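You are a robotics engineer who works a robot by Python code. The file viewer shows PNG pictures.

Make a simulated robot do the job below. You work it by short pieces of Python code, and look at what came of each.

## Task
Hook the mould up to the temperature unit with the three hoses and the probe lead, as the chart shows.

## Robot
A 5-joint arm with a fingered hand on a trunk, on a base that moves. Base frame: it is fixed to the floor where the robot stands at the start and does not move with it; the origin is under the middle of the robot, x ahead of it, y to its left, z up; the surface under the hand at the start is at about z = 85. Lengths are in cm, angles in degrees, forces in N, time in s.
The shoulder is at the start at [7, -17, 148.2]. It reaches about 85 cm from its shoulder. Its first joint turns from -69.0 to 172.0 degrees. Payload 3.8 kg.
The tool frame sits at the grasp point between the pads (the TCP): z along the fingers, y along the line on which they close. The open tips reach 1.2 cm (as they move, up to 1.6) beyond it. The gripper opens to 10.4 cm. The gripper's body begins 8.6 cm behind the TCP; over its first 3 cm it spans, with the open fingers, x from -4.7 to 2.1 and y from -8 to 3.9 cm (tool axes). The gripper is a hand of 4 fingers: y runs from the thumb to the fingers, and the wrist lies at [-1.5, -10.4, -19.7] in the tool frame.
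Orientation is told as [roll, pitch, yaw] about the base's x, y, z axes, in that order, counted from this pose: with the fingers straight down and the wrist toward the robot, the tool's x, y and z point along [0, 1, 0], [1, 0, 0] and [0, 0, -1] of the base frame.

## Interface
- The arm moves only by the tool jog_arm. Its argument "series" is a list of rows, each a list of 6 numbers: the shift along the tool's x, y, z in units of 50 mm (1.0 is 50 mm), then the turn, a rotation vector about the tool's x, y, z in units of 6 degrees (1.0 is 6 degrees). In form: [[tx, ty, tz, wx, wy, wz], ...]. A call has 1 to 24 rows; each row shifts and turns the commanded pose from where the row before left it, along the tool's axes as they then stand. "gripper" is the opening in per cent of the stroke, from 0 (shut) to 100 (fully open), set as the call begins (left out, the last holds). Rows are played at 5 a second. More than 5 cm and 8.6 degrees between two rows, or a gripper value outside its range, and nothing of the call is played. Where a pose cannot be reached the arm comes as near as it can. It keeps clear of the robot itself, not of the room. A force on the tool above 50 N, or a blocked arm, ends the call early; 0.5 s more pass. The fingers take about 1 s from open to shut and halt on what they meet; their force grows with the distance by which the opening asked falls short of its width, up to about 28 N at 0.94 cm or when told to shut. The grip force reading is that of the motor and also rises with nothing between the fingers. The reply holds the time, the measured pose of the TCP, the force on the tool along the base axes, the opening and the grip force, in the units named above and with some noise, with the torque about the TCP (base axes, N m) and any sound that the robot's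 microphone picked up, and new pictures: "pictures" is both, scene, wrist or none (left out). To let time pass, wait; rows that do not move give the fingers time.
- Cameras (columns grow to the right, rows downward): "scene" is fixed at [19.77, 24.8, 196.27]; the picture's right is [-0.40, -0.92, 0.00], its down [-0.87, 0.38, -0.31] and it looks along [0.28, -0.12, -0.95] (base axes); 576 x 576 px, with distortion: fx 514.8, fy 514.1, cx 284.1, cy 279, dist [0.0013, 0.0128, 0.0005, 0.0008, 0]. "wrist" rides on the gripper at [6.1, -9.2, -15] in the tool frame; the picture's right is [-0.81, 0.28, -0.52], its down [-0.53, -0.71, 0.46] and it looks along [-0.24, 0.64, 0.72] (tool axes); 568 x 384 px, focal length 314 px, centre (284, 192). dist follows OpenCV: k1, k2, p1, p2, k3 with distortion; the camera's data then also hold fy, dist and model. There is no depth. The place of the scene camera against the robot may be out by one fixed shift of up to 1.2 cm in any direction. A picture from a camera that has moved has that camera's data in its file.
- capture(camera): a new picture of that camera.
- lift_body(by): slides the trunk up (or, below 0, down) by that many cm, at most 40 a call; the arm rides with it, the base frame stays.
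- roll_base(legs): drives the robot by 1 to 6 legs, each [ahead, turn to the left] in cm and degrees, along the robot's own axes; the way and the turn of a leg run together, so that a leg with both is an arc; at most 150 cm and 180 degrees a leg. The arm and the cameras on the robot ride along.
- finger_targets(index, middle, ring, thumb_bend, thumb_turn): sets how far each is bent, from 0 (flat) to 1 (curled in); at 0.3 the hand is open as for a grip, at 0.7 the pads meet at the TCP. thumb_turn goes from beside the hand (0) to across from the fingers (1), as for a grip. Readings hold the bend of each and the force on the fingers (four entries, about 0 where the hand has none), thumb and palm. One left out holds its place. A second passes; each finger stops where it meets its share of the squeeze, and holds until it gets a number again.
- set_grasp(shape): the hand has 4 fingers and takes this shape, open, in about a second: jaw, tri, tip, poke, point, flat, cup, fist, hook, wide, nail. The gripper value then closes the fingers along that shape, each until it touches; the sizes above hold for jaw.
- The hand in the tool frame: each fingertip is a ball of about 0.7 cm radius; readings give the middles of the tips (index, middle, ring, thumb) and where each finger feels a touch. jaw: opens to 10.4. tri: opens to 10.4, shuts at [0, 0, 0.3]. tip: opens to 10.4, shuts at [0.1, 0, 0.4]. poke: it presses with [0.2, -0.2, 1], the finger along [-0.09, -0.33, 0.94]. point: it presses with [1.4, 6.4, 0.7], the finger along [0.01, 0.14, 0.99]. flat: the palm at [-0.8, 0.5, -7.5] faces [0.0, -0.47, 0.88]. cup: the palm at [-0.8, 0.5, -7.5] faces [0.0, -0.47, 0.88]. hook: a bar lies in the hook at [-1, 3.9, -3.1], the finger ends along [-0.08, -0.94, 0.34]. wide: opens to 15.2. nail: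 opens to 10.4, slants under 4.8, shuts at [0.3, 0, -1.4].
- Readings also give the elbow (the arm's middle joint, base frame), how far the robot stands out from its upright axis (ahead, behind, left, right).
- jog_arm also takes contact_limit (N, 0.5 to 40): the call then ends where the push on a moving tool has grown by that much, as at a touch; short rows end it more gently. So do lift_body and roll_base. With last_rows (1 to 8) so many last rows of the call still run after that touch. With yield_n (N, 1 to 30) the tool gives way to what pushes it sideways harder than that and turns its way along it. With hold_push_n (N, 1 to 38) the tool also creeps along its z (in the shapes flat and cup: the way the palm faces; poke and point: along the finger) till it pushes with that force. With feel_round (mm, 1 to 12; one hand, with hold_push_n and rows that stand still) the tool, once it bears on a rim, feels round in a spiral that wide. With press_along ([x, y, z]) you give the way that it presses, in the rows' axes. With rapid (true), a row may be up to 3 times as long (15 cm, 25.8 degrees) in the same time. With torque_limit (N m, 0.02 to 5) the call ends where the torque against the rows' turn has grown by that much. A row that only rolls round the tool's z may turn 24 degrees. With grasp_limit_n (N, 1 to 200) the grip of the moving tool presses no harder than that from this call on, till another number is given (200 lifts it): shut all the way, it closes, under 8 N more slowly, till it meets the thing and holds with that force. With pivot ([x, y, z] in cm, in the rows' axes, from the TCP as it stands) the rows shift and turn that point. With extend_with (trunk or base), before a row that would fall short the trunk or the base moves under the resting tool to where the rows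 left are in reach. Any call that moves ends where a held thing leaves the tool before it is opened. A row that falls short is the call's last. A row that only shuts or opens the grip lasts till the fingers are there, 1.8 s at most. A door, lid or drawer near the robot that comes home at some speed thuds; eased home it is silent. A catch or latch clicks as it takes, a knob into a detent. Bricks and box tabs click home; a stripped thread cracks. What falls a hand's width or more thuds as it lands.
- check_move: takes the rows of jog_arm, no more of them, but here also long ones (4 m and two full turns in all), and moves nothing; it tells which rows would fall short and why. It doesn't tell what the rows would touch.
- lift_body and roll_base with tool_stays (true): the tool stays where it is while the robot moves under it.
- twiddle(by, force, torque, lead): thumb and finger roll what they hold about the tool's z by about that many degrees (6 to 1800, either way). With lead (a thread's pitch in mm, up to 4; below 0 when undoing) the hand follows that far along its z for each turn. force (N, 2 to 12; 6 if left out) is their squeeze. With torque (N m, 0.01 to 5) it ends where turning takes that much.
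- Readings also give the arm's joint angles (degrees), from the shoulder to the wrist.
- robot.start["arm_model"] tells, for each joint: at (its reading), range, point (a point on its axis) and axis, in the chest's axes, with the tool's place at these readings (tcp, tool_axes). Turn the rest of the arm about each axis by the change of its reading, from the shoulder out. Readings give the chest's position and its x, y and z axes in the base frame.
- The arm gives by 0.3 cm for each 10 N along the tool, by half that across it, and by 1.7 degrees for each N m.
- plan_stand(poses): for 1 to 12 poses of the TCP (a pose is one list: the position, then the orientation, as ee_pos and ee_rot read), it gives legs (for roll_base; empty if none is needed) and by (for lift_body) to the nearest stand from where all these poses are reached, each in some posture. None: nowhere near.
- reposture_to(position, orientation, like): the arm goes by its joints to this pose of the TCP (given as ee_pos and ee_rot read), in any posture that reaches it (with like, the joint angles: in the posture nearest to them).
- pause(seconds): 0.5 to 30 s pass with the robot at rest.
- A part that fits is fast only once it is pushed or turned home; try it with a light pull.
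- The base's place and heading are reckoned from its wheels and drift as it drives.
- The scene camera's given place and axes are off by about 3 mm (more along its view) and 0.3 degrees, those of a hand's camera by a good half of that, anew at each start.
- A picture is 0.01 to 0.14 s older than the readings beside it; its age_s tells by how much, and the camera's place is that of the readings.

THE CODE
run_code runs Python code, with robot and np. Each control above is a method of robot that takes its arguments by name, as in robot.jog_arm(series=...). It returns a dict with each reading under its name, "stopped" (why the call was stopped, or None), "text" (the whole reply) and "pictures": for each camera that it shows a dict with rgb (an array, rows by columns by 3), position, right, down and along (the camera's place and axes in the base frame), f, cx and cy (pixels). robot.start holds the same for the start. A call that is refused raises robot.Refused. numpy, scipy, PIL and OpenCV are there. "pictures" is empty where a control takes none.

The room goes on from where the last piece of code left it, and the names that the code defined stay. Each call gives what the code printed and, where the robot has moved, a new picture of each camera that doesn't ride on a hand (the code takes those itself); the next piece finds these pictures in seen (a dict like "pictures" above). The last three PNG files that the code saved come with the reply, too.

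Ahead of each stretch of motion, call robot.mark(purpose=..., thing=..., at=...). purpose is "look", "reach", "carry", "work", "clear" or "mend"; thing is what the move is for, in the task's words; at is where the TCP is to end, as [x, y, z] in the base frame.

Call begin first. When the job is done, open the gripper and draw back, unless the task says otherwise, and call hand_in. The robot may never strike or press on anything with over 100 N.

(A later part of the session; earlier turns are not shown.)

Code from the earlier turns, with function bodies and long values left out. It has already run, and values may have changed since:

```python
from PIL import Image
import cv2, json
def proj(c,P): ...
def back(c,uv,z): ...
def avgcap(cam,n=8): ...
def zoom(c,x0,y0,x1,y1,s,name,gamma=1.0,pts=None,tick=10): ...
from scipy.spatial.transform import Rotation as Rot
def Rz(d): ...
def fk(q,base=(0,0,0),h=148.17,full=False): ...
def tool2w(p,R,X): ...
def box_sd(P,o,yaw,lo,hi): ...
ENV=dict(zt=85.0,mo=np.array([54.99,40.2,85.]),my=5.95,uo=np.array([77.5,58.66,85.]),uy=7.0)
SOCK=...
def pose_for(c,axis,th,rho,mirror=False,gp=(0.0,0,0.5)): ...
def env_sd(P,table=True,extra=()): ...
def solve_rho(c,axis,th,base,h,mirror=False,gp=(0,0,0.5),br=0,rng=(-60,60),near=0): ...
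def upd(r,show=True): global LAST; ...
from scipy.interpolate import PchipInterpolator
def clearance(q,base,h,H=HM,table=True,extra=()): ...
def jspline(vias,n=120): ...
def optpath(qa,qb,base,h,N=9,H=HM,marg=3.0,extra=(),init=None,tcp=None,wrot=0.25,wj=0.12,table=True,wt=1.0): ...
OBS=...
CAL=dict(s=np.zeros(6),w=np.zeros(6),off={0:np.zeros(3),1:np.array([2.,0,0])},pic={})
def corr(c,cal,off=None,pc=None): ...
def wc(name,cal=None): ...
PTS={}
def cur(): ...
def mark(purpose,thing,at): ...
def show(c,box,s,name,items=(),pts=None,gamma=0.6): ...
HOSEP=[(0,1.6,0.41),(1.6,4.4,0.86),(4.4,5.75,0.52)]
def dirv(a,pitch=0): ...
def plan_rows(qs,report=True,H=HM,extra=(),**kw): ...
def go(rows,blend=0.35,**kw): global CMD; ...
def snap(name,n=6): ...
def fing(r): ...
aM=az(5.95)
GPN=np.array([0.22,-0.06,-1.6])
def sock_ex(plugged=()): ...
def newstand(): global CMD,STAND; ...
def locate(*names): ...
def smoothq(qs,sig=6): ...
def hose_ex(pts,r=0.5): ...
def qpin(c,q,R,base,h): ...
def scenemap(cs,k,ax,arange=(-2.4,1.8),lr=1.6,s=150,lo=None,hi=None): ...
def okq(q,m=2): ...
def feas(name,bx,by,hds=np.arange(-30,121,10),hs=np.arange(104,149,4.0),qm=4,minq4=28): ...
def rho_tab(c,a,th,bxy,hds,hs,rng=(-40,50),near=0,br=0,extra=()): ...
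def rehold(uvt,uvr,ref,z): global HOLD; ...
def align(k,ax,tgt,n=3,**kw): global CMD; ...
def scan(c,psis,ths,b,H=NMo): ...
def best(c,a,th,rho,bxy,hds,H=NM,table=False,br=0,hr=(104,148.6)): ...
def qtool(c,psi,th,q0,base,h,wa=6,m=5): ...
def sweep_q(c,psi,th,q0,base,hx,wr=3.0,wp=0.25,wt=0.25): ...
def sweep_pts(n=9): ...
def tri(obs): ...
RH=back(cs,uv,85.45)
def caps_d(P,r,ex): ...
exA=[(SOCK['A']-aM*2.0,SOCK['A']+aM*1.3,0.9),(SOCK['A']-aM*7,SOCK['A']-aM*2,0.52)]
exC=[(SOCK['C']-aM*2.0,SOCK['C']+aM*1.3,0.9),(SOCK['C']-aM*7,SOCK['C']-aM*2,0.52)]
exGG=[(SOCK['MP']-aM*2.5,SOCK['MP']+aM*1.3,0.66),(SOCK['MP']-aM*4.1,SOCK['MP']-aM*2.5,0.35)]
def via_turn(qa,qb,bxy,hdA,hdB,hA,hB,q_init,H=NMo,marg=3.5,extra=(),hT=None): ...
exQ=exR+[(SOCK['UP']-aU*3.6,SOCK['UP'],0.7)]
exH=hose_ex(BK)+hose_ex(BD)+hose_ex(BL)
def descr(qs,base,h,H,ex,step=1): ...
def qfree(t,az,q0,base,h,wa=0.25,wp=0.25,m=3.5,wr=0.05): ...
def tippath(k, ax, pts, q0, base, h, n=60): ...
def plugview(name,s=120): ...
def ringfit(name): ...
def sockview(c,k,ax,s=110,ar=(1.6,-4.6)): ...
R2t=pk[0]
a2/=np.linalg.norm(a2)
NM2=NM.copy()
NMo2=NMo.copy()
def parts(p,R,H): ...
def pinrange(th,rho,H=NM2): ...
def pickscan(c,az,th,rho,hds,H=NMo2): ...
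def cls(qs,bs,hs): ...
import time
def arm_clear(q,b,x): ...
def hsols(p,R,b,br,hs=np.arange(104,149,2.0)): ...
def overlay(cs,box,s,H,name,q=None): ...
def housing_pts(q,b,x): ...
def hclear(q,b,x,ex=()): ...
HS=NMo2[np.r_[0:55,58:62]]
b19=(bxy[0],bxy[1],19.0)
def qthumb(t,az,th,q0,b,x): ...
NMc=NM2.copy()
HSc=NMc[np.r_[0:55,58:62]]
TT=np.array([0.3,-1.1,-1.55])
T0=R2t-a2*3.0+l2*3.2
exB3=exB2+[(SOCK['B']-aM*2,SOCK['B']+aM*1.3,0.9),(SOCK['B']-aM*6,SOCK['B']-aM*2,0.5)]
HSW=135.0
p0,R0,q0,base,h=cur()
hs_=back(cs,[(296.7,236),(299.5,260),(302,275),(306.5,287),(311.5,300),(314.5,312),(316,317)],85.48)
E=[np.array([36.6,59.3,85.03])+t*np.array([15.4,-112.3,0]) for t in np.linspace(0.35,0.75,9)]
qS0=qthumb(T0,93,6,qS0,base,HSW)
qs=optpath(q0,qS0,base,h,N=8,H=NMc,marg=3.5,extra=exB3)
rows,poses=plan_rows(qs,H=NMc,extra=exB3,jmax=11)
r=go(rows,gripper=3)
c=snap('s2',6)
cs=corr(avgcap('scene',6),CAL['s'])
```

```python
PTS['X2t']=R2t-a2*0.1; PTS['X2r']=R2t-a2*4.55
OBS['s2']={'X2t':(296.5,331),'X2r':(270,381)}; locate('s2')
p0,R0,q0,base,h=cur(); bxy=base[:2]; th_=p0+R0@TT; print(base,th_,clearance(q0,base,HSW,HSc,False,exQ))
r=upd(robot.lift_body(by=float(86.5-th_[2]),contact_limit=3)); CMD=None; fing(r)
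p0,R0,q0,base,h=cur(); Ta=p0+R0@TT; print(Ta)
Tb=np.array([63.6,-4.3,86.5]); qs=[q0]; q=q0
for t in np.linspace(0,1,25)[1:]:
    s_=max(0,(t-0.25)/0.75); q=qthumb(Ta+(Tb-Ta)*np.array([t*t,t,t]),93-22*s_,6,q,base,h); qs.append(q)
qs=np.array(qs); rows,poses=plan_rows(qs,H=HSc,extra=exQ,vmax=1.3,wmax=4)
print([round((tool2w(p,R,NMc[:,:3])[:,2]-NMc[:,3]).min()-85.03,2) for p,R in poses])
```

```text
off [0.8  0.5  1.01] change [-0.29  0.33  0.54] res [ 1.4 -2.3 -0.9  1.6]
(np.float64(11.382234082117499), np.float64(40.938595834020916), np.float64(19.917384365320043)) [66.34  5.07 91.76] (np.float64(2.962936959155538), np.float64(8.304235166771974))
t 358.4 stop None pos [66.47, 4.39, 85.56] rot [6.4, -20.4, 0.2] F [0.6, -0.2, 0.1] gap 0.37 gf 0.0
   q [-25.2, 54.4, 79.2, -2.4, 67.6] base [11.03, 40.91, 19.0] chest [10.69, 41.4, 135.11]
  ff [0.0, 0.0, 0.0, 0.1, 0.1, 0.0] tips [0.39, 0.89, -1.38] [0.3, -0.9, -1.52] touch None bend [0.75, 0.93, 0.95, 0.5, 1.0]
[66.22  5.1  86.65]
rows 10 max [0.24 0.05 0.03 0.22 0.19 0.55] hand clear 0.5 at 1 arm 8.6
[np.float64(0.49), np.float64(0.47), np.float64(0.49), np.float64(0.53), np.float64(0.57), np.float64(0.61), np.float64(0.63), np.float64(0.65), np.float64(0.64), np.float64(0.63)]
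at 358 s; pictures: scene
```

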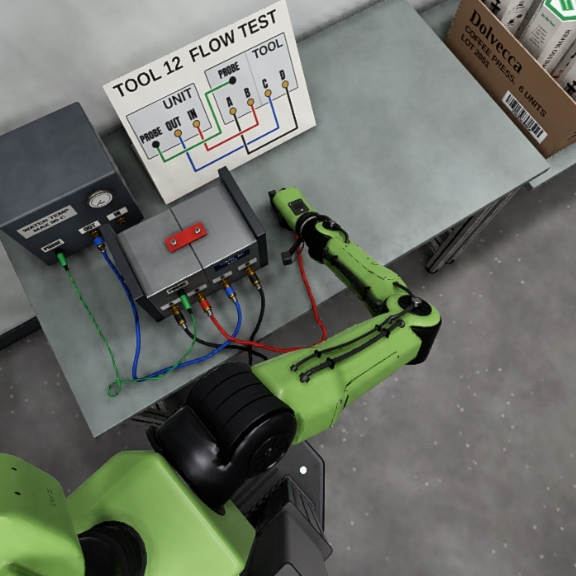

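```python
qs=[q0]; q=q0
for t in np.linspace(0,1,25)[1:]:
    s_=max(0,(t-0.25)/0.75); X=Ta+(Tb-Ta)*np.array([t*t,t,0]); X[2]=np.interp(t,[0,0.15,1],[Ta[2],86.42,86.25]); q=qthumb(X,93-22*s_,6,q,base,h); qs.append(q)
qs=np.array(qs); rows,poses=plan_rows(qs,H=HSc,extra=exQ,vmax=1.1,wmax=4)
mark('work','red hose, free plug: slide it clear of the mould',poses[-1][0])
r=go(rows); fing(r)
c=snap('s3',6); cs=corr(avgcap('scene',12),CAL['s'])
zoom(c,120,180,420,384,3.6,'a.png',0.6); zoom(cs,260,170,380,370,5,'b.png',0.7);
```

```text
rows 12 max [0.2  0.04 0.02 0.19 0.15 0.45] hand clear 0.2 at 2 arm 8.5
t 361.1 stop None pos [63.39, -5.52, 84.84] rot [6.3, -11.6, -21.1] F [0.5, -1.2, -0.5] gap 0.37 gf 0.1
   q [-31.6, 61.3, 76.5, -14.8, 89.8] base [11.03, 40.91, 19.0] chest [10.68, 41.41, 135.11]
   | joints allow a turn about the tool's z of: [10.0, -10.0]
   meas-cmd [ 0.04 -0.05 -0.09] [ 0.05  0.2  -0.15]
  ff [0.0, 0.0, 0.1, 0.0, 0.2, 0.0] tips [0.39, 0.89, -1.38] [0.3, -0.9, -1.52] touch None bend [0.75, 0.93, 0.95, 0.5, 1.0]
at 361 s; pictures: scene, a.png, b.png
```

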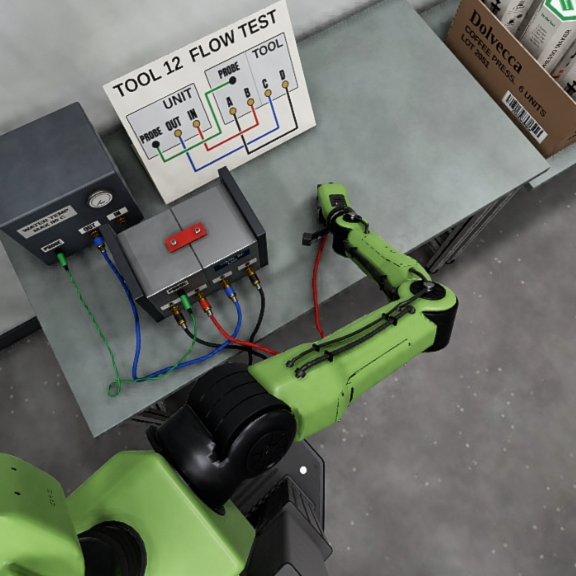

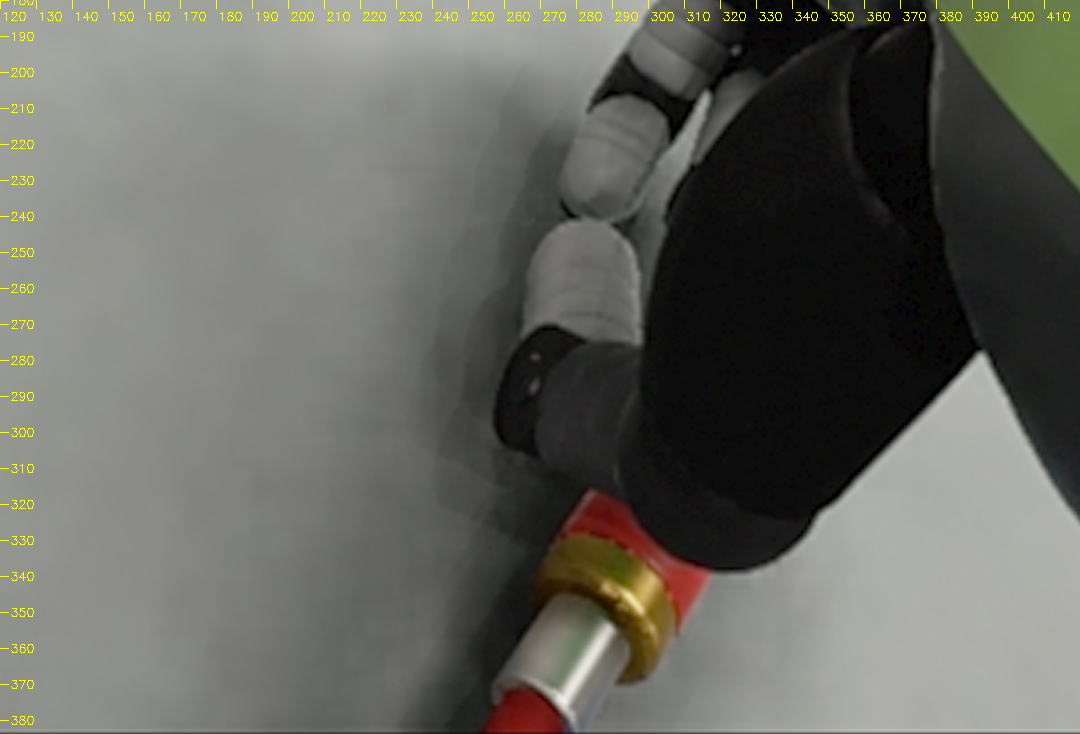

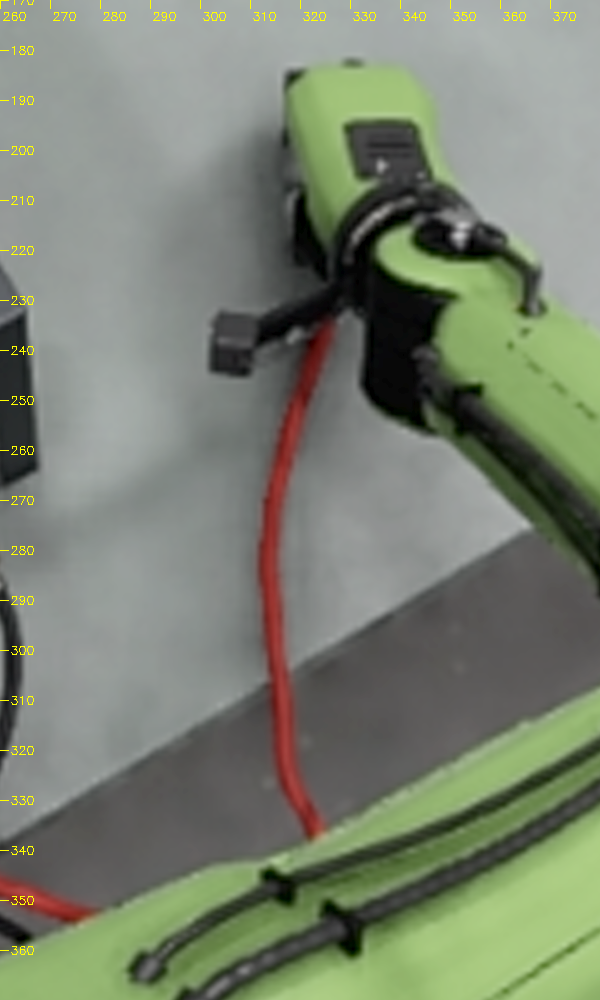

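```python
pk=back(c,[(286.5,354.5),(268.5,378)],85.88); print(pk,np.degrees(np.arctan2(*(pk[0]-pk[1])[1::-1])))
hs_=back(cs,[(324.6,235),(321,246),(316,262),(313.3,280),(315,302),(317.5,325)],85.48); print(hs_.round(1)); d=np.diff(hs_[::-1],axis=0); print(np.degrees(np.arctan2(d[:,1],d[:,0])))
for az in (-30,-38,-46):
    an=dirv(az,0); show(c,(220,280,360,384),6,'z%d.png'%-az,[(pk[0]+an*4.5,an,[(0,1.6,0.41),(1.6,4.5,0.86),(4.5,5.85,0.52)])],None,0.6)
Image.fromarray(np.hstack([np.array(Image.open('z%d.png'%a_))[:,150:750] for a_ in (30,38,46)])).save('a.png')
```

```text
[[59.2  -4.17 85.88]
 [58.3  -3.21 85.88]] -46.981539370709
[[58.5 -3.  85.5]
 [56.4 -1.1 85.5]
 [53.2  1.6 85.5]
 [49.6  3.9 85.5]
 [44.7  5.6 85.5]
 [39.8  7.3 85.5]]
[-18.26 -19.98 -32.27 -40.52 -41.23]
at 361 s; pictures: z38.png, z46.png, a.png
```

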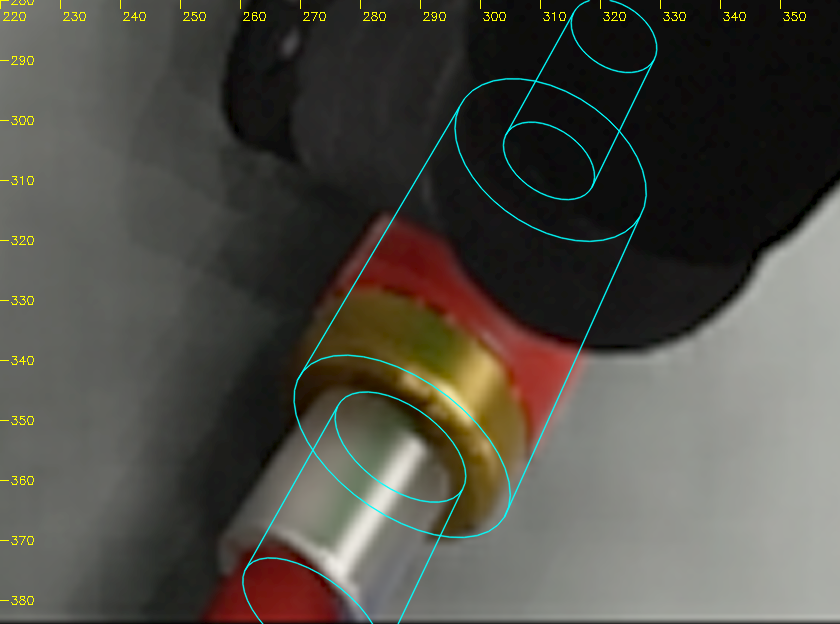

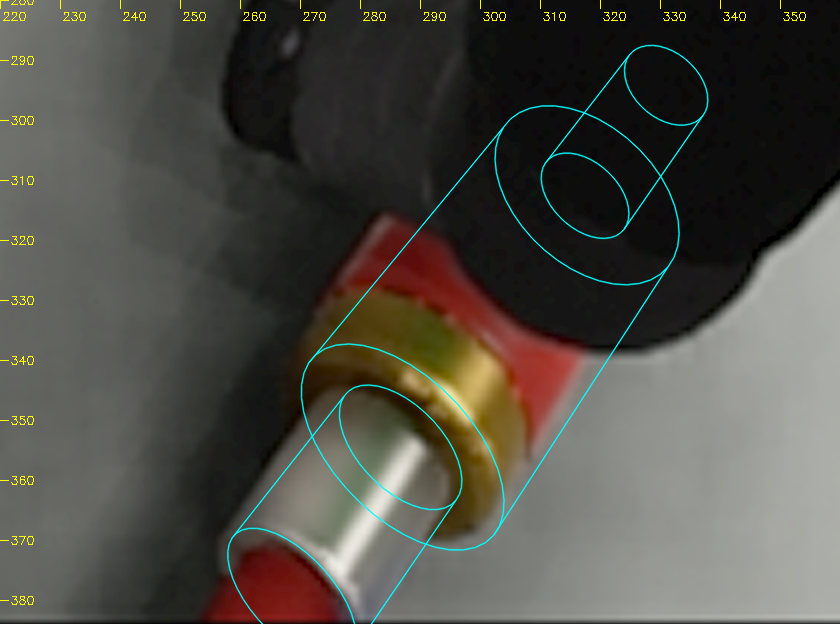

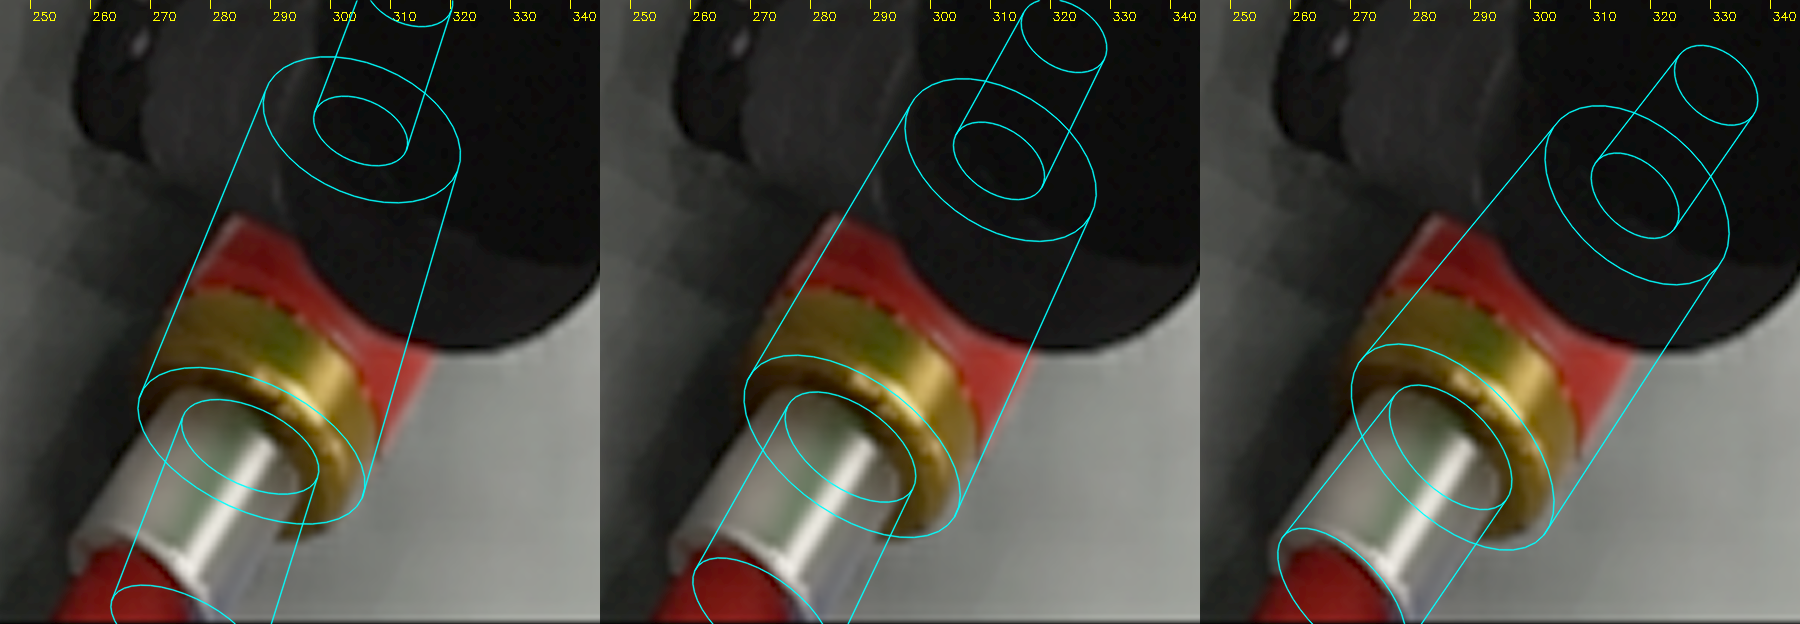

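```python
p0,R0,q0,base,h=cur(); a2=dirv(-40,0); R2t=np.array([59.2,-4.15,85.88])+a2*4.5; l2=np.cross([0,0,1],a2); c2=R2t-a2*3.75; c2[2]=85.95
for az in (-40,-34):
  for th in (-8,-14,-20):
    out=[]
    for hx in (126,129,132,135,138):
        s=solve_rho(c2,dirv(az,0),th,base,hx,gp=GPN,rng=(-40,30),near=0)
        out.append('%36s'%'-' if s is None else 'h%d r%.1f %s c%.1f'%(hx,s[0],s[1].round(0).astype(int).tolist(),min(clearance(s[1],base,hx,HS,False,exQ)[0],hclear(s[1],base,hx,exQ))))
    print(az,th,' | '.join(out))
```

```text
-40 -8 h126 r16.4 [19, 45, 60, -124, 115] c-0.5 | h129 r15.0 [20, 43, 55, -119, 117] c0.1 | h132 r13.1 [21, 41, 48, -112, 118] c0.9 | h135 r10.9 [23, 39, 41, -105, 118] c1.3 | h138 r8.0 [26, 38, 31, -96, 118] c2.3
-40 -14 h126 r15.2 [24, 44, 53, -124, 110] c0.4 | h129 r13.6 [25, 43, 47, -118, 112] c1.0 | h132 r11.6 [27, 41, 39, -111, 112] c1.6 | h135 r8.8 [30, 40, 30, -102, 113] c2.6 | h138 r3.9 [36, 39, 14, -89, 111] c3.6
-40 -20 h126 r13.0 [29, 45, 45, -123, 105] c1.2 | h129 r11.2 [30, 43, 37, -116, 106] c1.5 | h132 r8.4 [34, 42, 28, -108, 106] c2.7 |                                    - |                                    -
-34 -8 h126 r16.4 [15, 45, 66, -123, 113] c-0.5 | h129 r14.8 [16, 43, 61, -118, 114] c-0.5 | h132 r13.0 [17, 41, 55, -112, 115] c0.2 | h135 r10.9 [19, 40, 48, -105, 116] c0.9 | h138 r8.3 [21, 38, 40, -98, 116] c1.6
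-34 -14 h126 r15.1 [20, 45, 59, -124, 108] c-0.2 | h129 r13.6 [21, 43, 54, -118, 109] c0.4 | h132 r11.7 [22, 41, 47, -112, 110] c1.2 | h135 r9.3 [24, 40, 39, -104, 110] c1.7 | h138 r6.0 [28, 38, 28, -95, 109] c2.7
-34 -20 h126 r13.0 [24, 45, 52, -123, 102] c0.5 | h129 r11.4 [26, 43, 45, -117, 103] c1.3 | h132 r9.2 [28, 41, 37, -110, 104] c1.9 | h135 r5.9 [32, 40, 27, -101, 103] c3.1 |                                    -
at 361 s; pictures: none, as the robot has not moved
```

```python
TH=-16; PIN=3.55; c2=R2t-a2*PIN; c2[2]=85.95
for hd in (11,12,13,14,15):
    b=(bxy[0],bxy[1],hd)
    for az in (-40,-36):
        p,R=pose_for(c2,dirv(az,0),TH,0,False,GPN)
        print(hd,az,['h%.1f %s c%.1f'%(x,q.round(0).astype(int).tolist(),min(clearance(q,b,x,HS,False,exQ)[0],hclear(q,b,x,exQ))) for x,q in hsols(p,R,b,0,np.arange(115,149,1.0))])
b13=(bxy[0],bxy[1],13.0); p,R=pose_for(c2,dirv(-38,0),TH,0,False,GPN); (hp,qp),=hsols(p,R,b13,0,np.arange(122,149,1.0)); print(hp,qp)
qup=qthumb(p0+R0@TT+np.array([0.2,0.8,3.0]),69,6,q0,base,h)
exT=exQ+[(R2t-a2*4.0,R2t-a2*2.2,0.87),(R2t-a2*12,R2t-a2*0.3,0.52)]
qm=via_turn(qup,qp,bxy,base[2],13,h,h,(qup+qp)/2,H=NMo2,marg=4.5,extra=exT)
for hd in (base[2],13): b=(bxy[0],bxy[1],hd); pm,Rm=fk(qm,b,h); print(qm.round(0),pm,Rm[:,2],Rm[:,0],clearance(qm,b,h,NMo2,True,exT),hclear(qm,b,h,exQ))
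```

```text
11 -40 ['h132.0 [34, 35, 40, -109, 106] c4.3']
11 -36 ['h131.3 [31, 36, 46, -111, 104] c4.0']
12 -40 ['h133.7 [35, 35, 35, -105, 107] c4.6']
12 -36 ['h133.5 [32, 35, 40, -106, 104] c4.1']
13 -40 ['h135.0 [36, 36, 29, -101, 107] c4.7']
13 -36 ['h135.1 [33, 36, 35, -102, 105] c4.4']
14 -40 ['h135.9 [37, 36, 25, -98, 107] c4.6']
14 -36 ['h136.2 [34, 36, 30, -98, 105] c4.3']
15 -40 []
15 -36 ['h137.1 [35, 36, 26, -95, 105] c4.2']
135.0479009382997 [  34.39   35.52   32.14 -101.19  106.1 ]
[ 13.  45.  67. -93.  84.] [67.9  -5.02 90.18] [-0.15 -0.12 -0.98] [ 0.98  0.11 -0.16] (np.float64(3.701116729397623), np.float64(3.5580114566025083)) 4.114580918391269
[ 13.  45.  67. -93.  84.] [ 61.96 -11.49  90.18] [-0.16 -0.1  -0.98] [ 0.99 -0.01 -0.16] (np.float64(4.45201105694008), np.float64(7.487164438920381)) 8.088717445165484
at 361 s; pictures: none, as the robot has not moved
```

```python
b12=(bxy[0],bxy[1],11.5); p,R=pose_for(c2,dirv(-39,0),TH,0,False,GPN); (hp,qp),=hsols(p,R,b12,0,np.arange(122,149,1.0)); print(hp,qp)
qm=via_turn(qup,qp,bxy,base[2],11.5,h,h,qm,H=NMo2,marg=4.2,extra=exT)
qs=smoothq(np.vstack([jspline([q0,qup],14),optpath(qup,qm,base,h,N=6,H=NMo2,marg=2.8,extra=exT)[1:]]),3)
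rows,poses=plan_rows(qs,H=NMo2,extra=exQ,jmax=11)
print([round(hclear(x,base,h,exQ),1) for x in qs[::12]]); 
for p,R in poses: print(p.round(1),R[:,2].round(2),round(caps_d(tool2w(p,R,NMo2[:,:3]),NMo2[:,3],exT[-2:]),1))
```

```text
132.8358238776914 [  33.88   35.34   38.67 -107.07  105.99]
rows 13 max [0.14 0.18 0.32 0.48 0.63 1.03] hand clear 1.4 at 0 arm 2.1
[np.float64(13.3), np.float64(12.3), np.float64(10.8), np.float64(9.0), np.float64(6.8), np.float64(4.6), np.float64(2.8), np.float64(1.9), np.float64(1.8), np.float64(2.2), np.float64(2.9), np.float64(3.8)]
[65.  -4.8 86.1] [ 0.22  0.03 -0.98] 0.5
[65.4 -4.4 87.8] [ 0.21  0.02 -0.98] 2.3
[66.1 -4.9 88. ] [ 0.24 -0.03 -0.97] 2.7
[66.7 -5.5 88.1] [ 0.25 -0.08 -0.97] 3.0
[67.3 -5.9 88.3] [ 0.25 -0.12 -0.96] 3.6
[67.8 -6.2 88.5] [ 0.23 -0.15 -0.96] 4.2
[68.1 -6.4 88.6] [ 0.19 -0.18 -0.96] 4.9
[68.3 -6.3 88.8] [ 0.13 -0.2  -0.97] 5.6
[68.4 -6.1 89.1] [ 0.07 -0.21 -0.98] 6.1
[68.4 -5.6 89.3] [-0.   -0.19 -0.98] 6.7
[68.2 -5.1 89.6] [-0.08 -0.16 -0.98] 7.3
[68.1 -4.6 89.8] [-0.13 -0.13 -0.98] 7.2
[68.  -4.4 89.9] [-0.16 -0.11 -0.98] 7.2
at 361 s; pictures: none, as the robot has not moved
```

```python
qm=qpin(np.array([66.0,-3.0,91.5]),qs[len(qs)*3//8],fk(qs[len(qs)*3//8],base,h)[1],base,h); print(qm,hclear(qm,base,h,exQ),clearance(qm,base,h,NMo2,True,exT))
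qs=smoothq(np.vstack([jspline([q0,qup],14),jspline([qup,qm],30)[1:]]),3)
rows,poses=plan_rows(qs,H=NMo2,extra=exQ,jmax=11); print(min(hclear(x,base,h,exQ) for x in qs))
mark('reach','red hose, free plug',pose_for(c2,a2,TH,0,False,GPN)[0])
r=go(rows)
r=upd(robot.roll_base(legs=[[0,-8.2]])); newstand(); print(cur()[3])
c=snap('s4',6); cs=corr(avgcap('scene',16),CAL['s'])
zoom(c,0,0,568,384,2,'a.png',0.7,[R2t,R2t-a2*4.5,PTS['chr']],tick=20); zoom(cs,280,190,360,270,12,'b.png',0.7,[R2t,R2t-a2*4.5,c['position']]);
```

```text
[-29.15  63.56  93.49 -51.94 103.82] 5.403445993331482 (np.float64(0.9207773953884082), np.float64(4.717057164815937))
rows 6 max [0.18 0.11 0.34 0.37 0.29 0.98] hand clear 0.9 at 5 arm 4.7
5.403445993331491
t 362.8 stop None pos [64.94, -3.92, 90.1] rot [4.7, -14.9, -44.0] F [-0.2, 0.0, -0.2] gap 0.37 gf 0.0
   q [-28.9, 63.3, 93.6, -52.2, 103.3] base [11.03, 40.91, 19.0] chest [10.69, 41.41, 135.11]
   | joints allow a turn about the tool's z of: [0.0, 0.0]
   meas-cmd [0.14 0.06 0.14] [ 0.04 -0.18 -0.2 ]
t 364.1 stop None pos [57.69, -11.4, 89.88] rot [4.7, -14.9, -52.4] F [-0.1, -0.2, 0.0] gap 0.37 gf 0.2
   q [-28.8, 63.2, 93.5, -52.0, 103.1] base [10.44, 41.53, 10.4] chest [10.71, 41.41, 135.32]
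(np.float64(11.400462715056982), np.float64(41.038933847461266), np.float64(11.510707668205415))
at 364 s; pictures: scene, a.png, b.png
```

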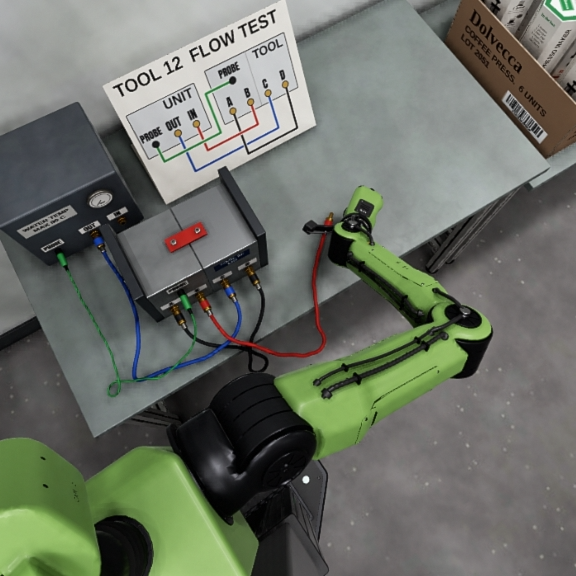

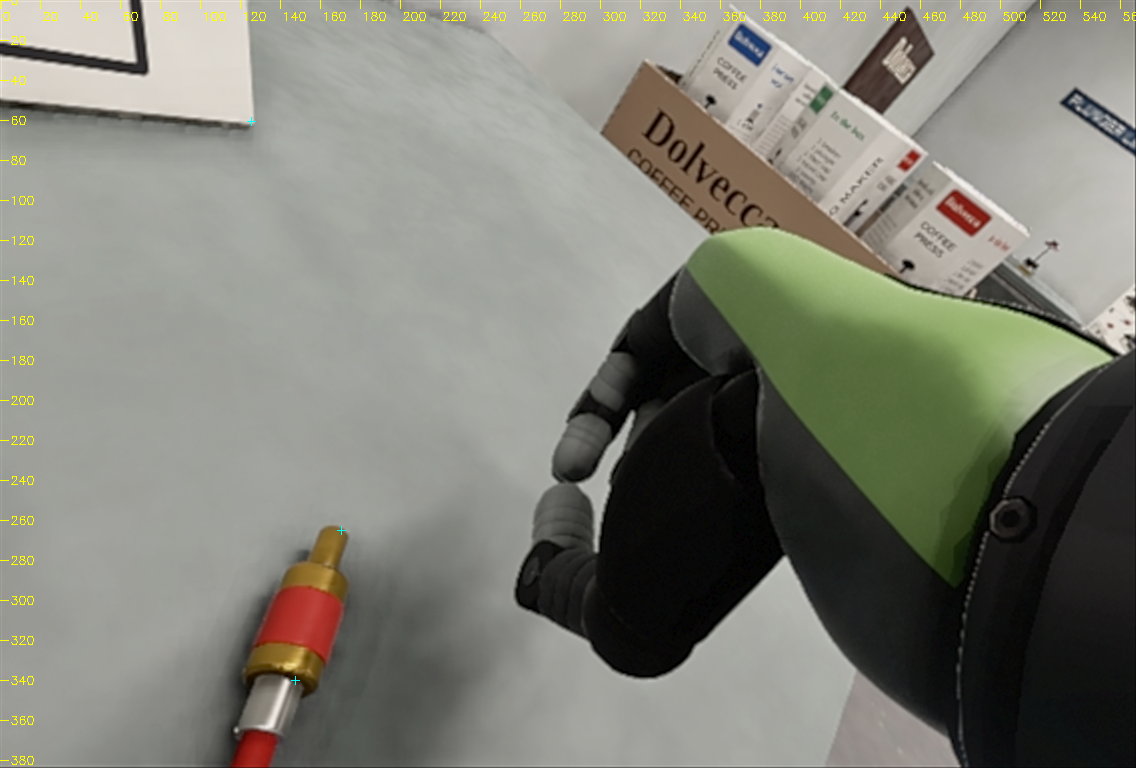

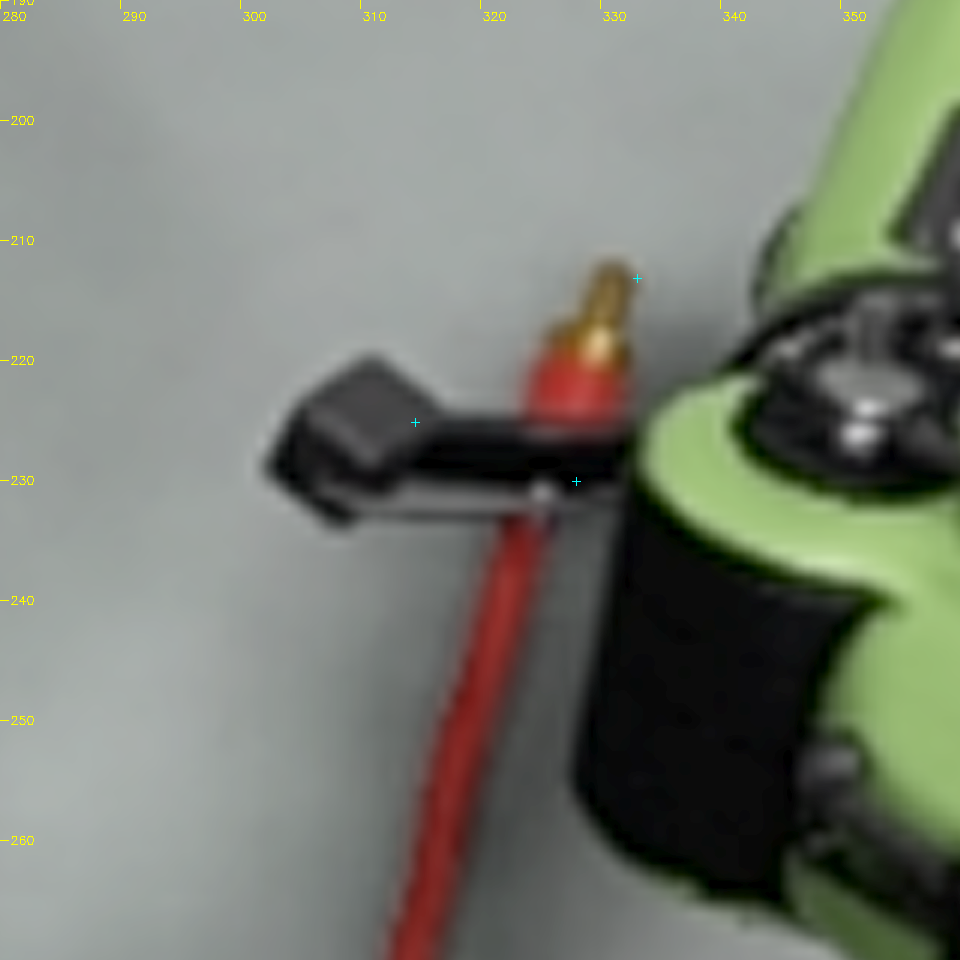

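```python
pks=back(cs,[(331.1,211.9),(323.9,233.6)],85.88); print(pks,np.degrees(np.arctan2(*(pks[0]-pks[1])[1::-1])))
pk=back(c,[(166.8,265.5),(141,338.5),(128.3,366.5)],85.88); print(pk,np.degrees(np.arctan2(*(pk[0]-pk[2])[1::-1])),np.linalg.norm(pk[0]-pk[2]))
PTS['X2t']=pks[0]-(pks[0]-pks[1])*0.02; PTS['X2r']=pks[1]
OBS['s4']={'X2t':(166.8,265.5),'X2r':(128.3,366.5),'chr':(126.5,62.5)}; locate('s4'); c=wc('s4')
pk=back(c,[(166.8,265.5),(141,338.5),(128.3,366.5)],85.88); R2t=pk[0]; a2=pk[0]-pk[2]; a2/=np.linalg.norm(a2); l2=np.cross([0,0,1],a2); print(R2t,np.degrees(np.arctan2(a2[1],a2[0])))
p0,R0,q0,base,h=cur(); bxy=base[:2]; print(base,h); c2=R2t-a2*PIN; c2[2]=85.95
for hx in (131.5,132.5,133.5):
    s=solve_rho(c2,a2,TH,base,hx,gp=GPN,rng=(-40,30),near=0); print(hx,s[0],s[1],hclear(s[1],base,hx,exQ))
```

```text
[[63.12 -6.75 85.88]
 [58.77 -2.91 85.88]] -41.40903474605845
[[62.69 -6.82 85.88]
 [59.41 -3.92 85.88]
 [58.51 -2.97 85.88]] -42.65471572996189 5.68484224305786
off [1.14 0.58 0.94] change [ 0.35  0.08 -0.07] res [-1.5 -0.4  0.9  0.4  0.6 -0.2]
[62.98 -6.74 85.88] -42.72965725806891
(np.float64(11.75403279841983), np.float64(41.18620197227689), np.float64(11.43576614009841)) 135.32
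131.5 0.9307833434428094 [  35.52   35.6    38.29 -110.18  108.42] 3.7340798190324436
132.5 0.2990844549579419 [  36.28   35.21   35.3  -107.51  108.52] 4.219488032364144
133.5 -0.4423767878192703 [  37.24   34.84   31.93 -104.6   108.54] 4.271299277525187
at 364 s; pictures: none, as the robot has not moved
```

```python
s=solve_rho(c2,dirv(-42,0),TH,base,132.7,gp=GPN,rng=(-40,30),near=0); qp=s[1]; print(s[0],qp)
exT=exQ+[(R2t-a2*4.0,R2t-a2*2.2,0.87),(R2t-a2*12,R2t-a2*0.3,0.52)]
qs=optpath(q0,qp,base,h,N=8,H=NMo2,marg=np.array([3.5,3.5,3.5,3.2,3,2.7,2.3,1.8]),extra=exT)
rows,poses=plan_rows(qs,H=NMo2,extra=exT,jmax=10); print([round(hclear(x,base,h,exQ),1) for x in qs[::12]]); 
for p,R in poses: print(p.round(1),R[:,2].round(2),round(caps_d(tool2w(p,R,NMo2[:,:3]),NMo2[:,3],exT[-2:]),1))
print(robot.check_move(series=rows)['text'][:200])
```

```text
0.12977876604247388 [  35.92   35.14   35.61 -107.11  108.05]
rows 15 max [0.09 0.11 0.1  0.33 0.43 1.03] hand clear 1.6 at 14 arm 4.5
[np.float64(12.8), np.float64(10.0), np.float64(7.1), np.float64(4.7), np.float64(4.5), np.float64(5.2), np.float64(5.4), np.float64(5.5), np.float64(5.7), np.float64(5.3)]
[ 59.6 -10.7  90. ] [ 0.22 -0.16 -0.96] 4.8
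[ 59.9 -10.2  90. ] [ 0.2  -0.18 -0.96] 4.2
[60.1 -9.8 90. ] [ 0.17 -0.19 -0.97] 3.8
[60.3 -9.5 89.9] [ 0.13 -0.19 -0.97] 3.6
[60.5 -9.1 89.8] [ 0.08 -0.18 -0.98] 3.5
[60.6 -8.7 89.7] [ 0.04 -0.15 -0.99] 3.4
[60.7 -8.2 89.5] [-0.   -0.12 -0.99] 3.2
[60.8 -7.8 89.3] [-0.04 -0.09 -1.  ] 3.0
[60.8 -7.3 89. ] [-0.08 -0.05 -1.  ] 2.8
[60.8 -6.7 88.7] [-0.12 -0.   -0.99] 2.6
[60.6 -6.1 88.3] [-0.15  0.05 -0.99] 2.3
[60.4 -5.5 87.9] [-0.17  0.09 -0.98] 2.1
[60.2 -4.8 87.5] [-0.19  0.14 -0.97] 1.9
[60.  -4.2 87.2] [-0.2   0.17 -0.97] 1.8
[59.8 -3.9 87.1] [-0.21  0.18 -0.96] 1.6
every row is in reach
fingertips at the last pose, as now bent (base frame): [[58.1, -5.6, 88.4], [58.7, -4.4, 92.0], [58.0, -3.3, 93.2], [59.2, -4.3, 88.6]]
at 364 s; pictures: scene
```

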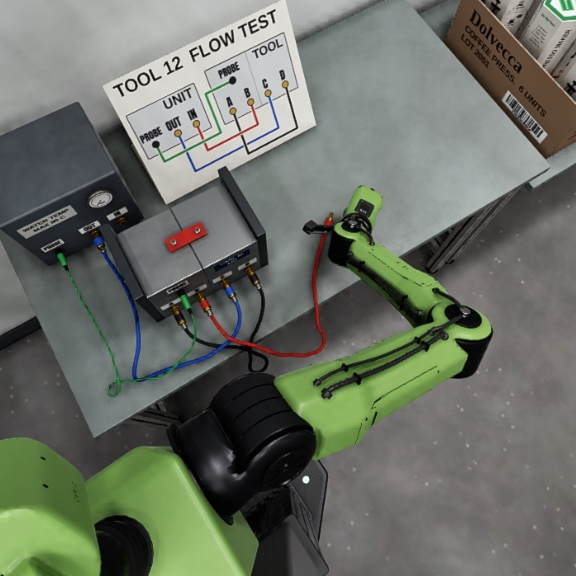

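```python
NS=22; SL=54.1/NS
def skew(v):
    S=np.zeros(v.shape[:-1]+(3,3)); S[...,0,1]=-v[...,2]; S[...,0,2]=v[...,1]; S[...,1,0]=v[...,2]; S[...,1,2]=-v[...,0]; S[...,2,0]=-v[...,1]; S[...,2,1]=v[...,0]; return S
_d=np.r_[0,np.cumsum(np.linalg.norm(np.diff(RH,axis=0),axis=1))]; _P=PchipInterpolator(_d,RH[:,:2])(np.linspace(0,_d[-1],NS+1)); _az=np.degrees(np.unwrap(np.arctan2(*np.diff(_P,axis=0).T[::-1])))
AZ0=np.r_[76.5-180,_az,74.0]; RREST=np.array([Rz(x) for x in AZ0]); REL0=np.einsum('iba,ibc->iac',RREST[:-1],RREST[1:])
STRAP=lambda P: box_sd(P,ENV['mo'],ENV['my'],(6.2,-17.8,16.3),(9.6,-9.8,17.3))
def world_sd(P,ex):
    return np.minimum(env_sd(P,True,ex),STRAP(P))
class Hose:
    def __init__(s,Lg=11,mu=0.6): s.k=Lg**3/SL; s.mu=mu; s.R=RREST[1:].copy(); s.RB=RREST[0].copy(); s.p0=np.r_[_P[0],85.88]; s.L=np.r_[np.full(NS,SL),5.85]; s.prev=None; s.env=True
    def copy(s):
        import copy; return copy.deepcopy(s)
    def nodes(s,R=None):
        R=s.R if R is None else R; return s.p0+np.vstack([np.zeros(3),np.cumsum(R[:,:,0]*s.L[:,None],0)])
    W=None
    def pts(s):
        if Hose.W is None:
            t=np.arange(1,3*NS+1)/3.; Hose.W=np.clip(t[:,None]-np.arange(NS+1)[None],0,1)
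        D=s.R[:,:,0]*s.L[:,None]; return s.p0+Hose.W@D,D
    def step(s,tip,Rp,ex=(),sph=None,it=6,drag=2.0):
        Pp=s.pts()[0]; n=NS+1; M=len(Pp)
        for _ in range(it):
            P,D=s.pts(); SK=-skew(D); Hs=np.zeros((3*n,3*n)); g=np.zeros(3*n)
            Jp=(Hose.W[:,:,None,None]*SK[None]).transpose(0,2,1,3).reshape(M,3,3*n)
            Rprev=np.concatenate([s.RB[None],s.R[:-1]]); E=np.einsum('iba,icb,icd->iad',REL0,Rprev,s.R); ph=np.einsum('iab,ib->ia',s.R,Rot.from_matrix(E).as_rotvec())
            G=s.k*ph.copy(); G[:-1]-=s.k*ph[1:]; g+=G.ravel(); T=2*np.eye(n)-np.eye(n,k=1)-np.eye(n,k=-1); T[-1,-1]=1; Hs+=s.k*np.kron(T,np.eye(3))
            F=np.zeros((M,3)); K=np.tile(np.eye(3)*drag*0.1,(M,1,1)); F+=drag*0.1*(P-Pp); F[:,2]+=SL/3; kc=600.
            def sd(X):
                d=world_sd(X,ex) if s.env else X[:,2]-85.03
                return d if sph is None else np.minimum(d,np.where(np.arange(len(X))<M-1,(np.linalg.norm(X[:,None]-sph[None,:,:3],axis=2)-sph[:,3]).min(1),9))
            d0=sd(P); m=d0<0.45+0.05; s.touch=np.zeros(M)
            if m.any():
                Nn=np.stack([(sd(P+e*0.02)-sd(P-e*0.02))/0.04 for e in np.eye(3)],1)[m]; Nn/=np.linalg.norm(Nn,axis=1)[:,None]+1e-9; pen=np.maximum(0.45-d0[m],0)
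                F[m]-=kc*pen[:,None]*Nn; NN=Nn[:,:,None]*Nn[:,None]; K[m]+=kc*NN*np.where(pen>0,1,0.1)[:,None,None]; dx=(P-Pp)[m]; dt=dx-Nn*(dx*Nn).sum(1)[:,None]
                wf=s.mu*np.minimum(kc*pen,300)/np.maximum(np.linalg.norm(dt,axis=1),0.03); F[m]+=wf[:,None]*dt; K[m]+=wf[:,None,None]*(np.eye(3)-NN); s.touch[m]=kc*pen
            g+=np.einsum('ma,mak->k',F,Jp); Hs+=np.einsum('mak,mab,mbl->kl',Jp,K,Jp,optimize=True)
            DD=np.linalg.norm(P[:,None]-P[None],axis=2); I,J_=np.where(np.triu(DD<1.0,6)); s.selfc=len(I)
            for i,j in zip(I,J_):
                nv=(P[i]-P[j])/DD[i,j]; Jr=nv@(Jp[i]-Jp[j]); g-=kc*(1.0-DD[i,j])*Jr; Hs+=kc*np.outer(Jr,Jr)
            Je=SK.transpose(1,0,2).reshape(3,3*n); e=s.p0+D.sum(0)-tip; kp=3000.; g+=kp*e@Je; Hs+=kp*Je.T@Je; s.force=kp*e
            w=Rot.from_matrix(s.R[-1]@Rp.T).as_rotvec(); kr=60*s.k; g[-3:]+=kr*w; Hs[-3:,-3:]+=kr*np.eye(3); s.mom=-s.k*ph[-1]
            Hs+=np.eye(3*n)*(0.05*s.k+SL*np.linalg.norm(s.force)*0.5)
            dl=-np.linalg.solve(Hs,g); mv=np.linalg.norm(Jp@dl,axis=1).max(); dl*=min(1,0.4/max(mv,1e-9),0.25/max(np.abs(dl).max(),1e-9))
            s.R=Rot.from_rotvec(dl.reshape(n,3)).as_matrix()@s.R
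        s.twist=np.degrees((ph*s.R[:,:,0]).sum(1).sum())
exS=exA+exC+exGG+exH+[(SOCK['D']-aM*2,SOCK['D']+aM*1.3,0.9),(SOCK['B']-aM*2.2,SOCK['B']+aM*1.3,0.86)]+sock_ex(('OUT','UP'))[:3]
def init_hose(Lg):
    H_=Hose(Lg); H_.env=False; pA=H_.p0.copy(); pB=SOCK['B']-aM*4.25; tA=H_.nodes()[-1]; azB=5.7
    for t in np.linspace(0,1,90):
        H_.p0=pA+(pB-pA)*t+np.array([0,0,8*np.sin(np.pi*t)+3*t]); H_.RB=Rz(76.5+(azB-76.5)*t-180)@Rot.from_rotvec([-np.radians(14*t),0,0]).as_matrix()
        H_.step(tA+(R2t-tA)*t+np.array([0,0,6*t]),Rz(74+(-42-74)*t),it=4)
    H_.env=True
    for t in np.linspace(0,1,30):
        H_.p0=pB+np.array([0,0,3*(1-t)]); H_.step(R2t+np.array([0,0,6*(1-t)]),Rz(-42),exS,it=4)
    for t in range(15): H_.step(R2t,Rz(-42),exS,it=4)
    return H_
t0=time.time(); HH={Lg:init_hose(Lg) for Lg in (8,12)}; print(time.time()-t0)
a=zoom(cs,190,200,350,380,5.5,None,0.7)
for (Lg,H_),col in zip(HH.items(),((0,255,255),(255,255,0))):
    print(Lg,H_.nodes()[::2].round(1).tolist(),H_.twist); uv=(proj(cs,H_.nodes())-[190,200])*5.5; cv2.polylines(a,[uv.astype(np.int32)],False,col,1)
Image.fromarray(a).save('a.png')
```

```text
9.546405792236328
8 [[49.9, 28.0, 89.5], [45.7, 25.8, 88.3], [43.5, 21.7, 86.8], [41.4, 18.0, 84.5], [39.7, 14.5, 81.7], [38.1, 10.6, 79.1], [38.2, 6.0, 79.5], [41.2, 4.0, 82.9], [44.8, 1.9, 85.4], [49.5, 0.8, 85.9], [54.2, -0.6, 85.8], [58.6, -2.9, 85.9]] 25.489327686024374
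12 [[49.9, 28.0, 89.5], [45.3, 26.5, 89.7], [42.1, 22.9, 88.9], [39.2, 19.3, 87.2], [36.9, 15.6, 85.2], [35.2, 11.4, 83.3], [37.0, 7.1, 83.2], [41.5, 6.3, 84.8], [46.0, 4.6, 85.7], [50.7, 2.9, 85.9], [54.8, 0.3, 85.9], [58.6, -2.8, 85.9]] 4.028368372381371
at 364 s; pictures: a.png
```

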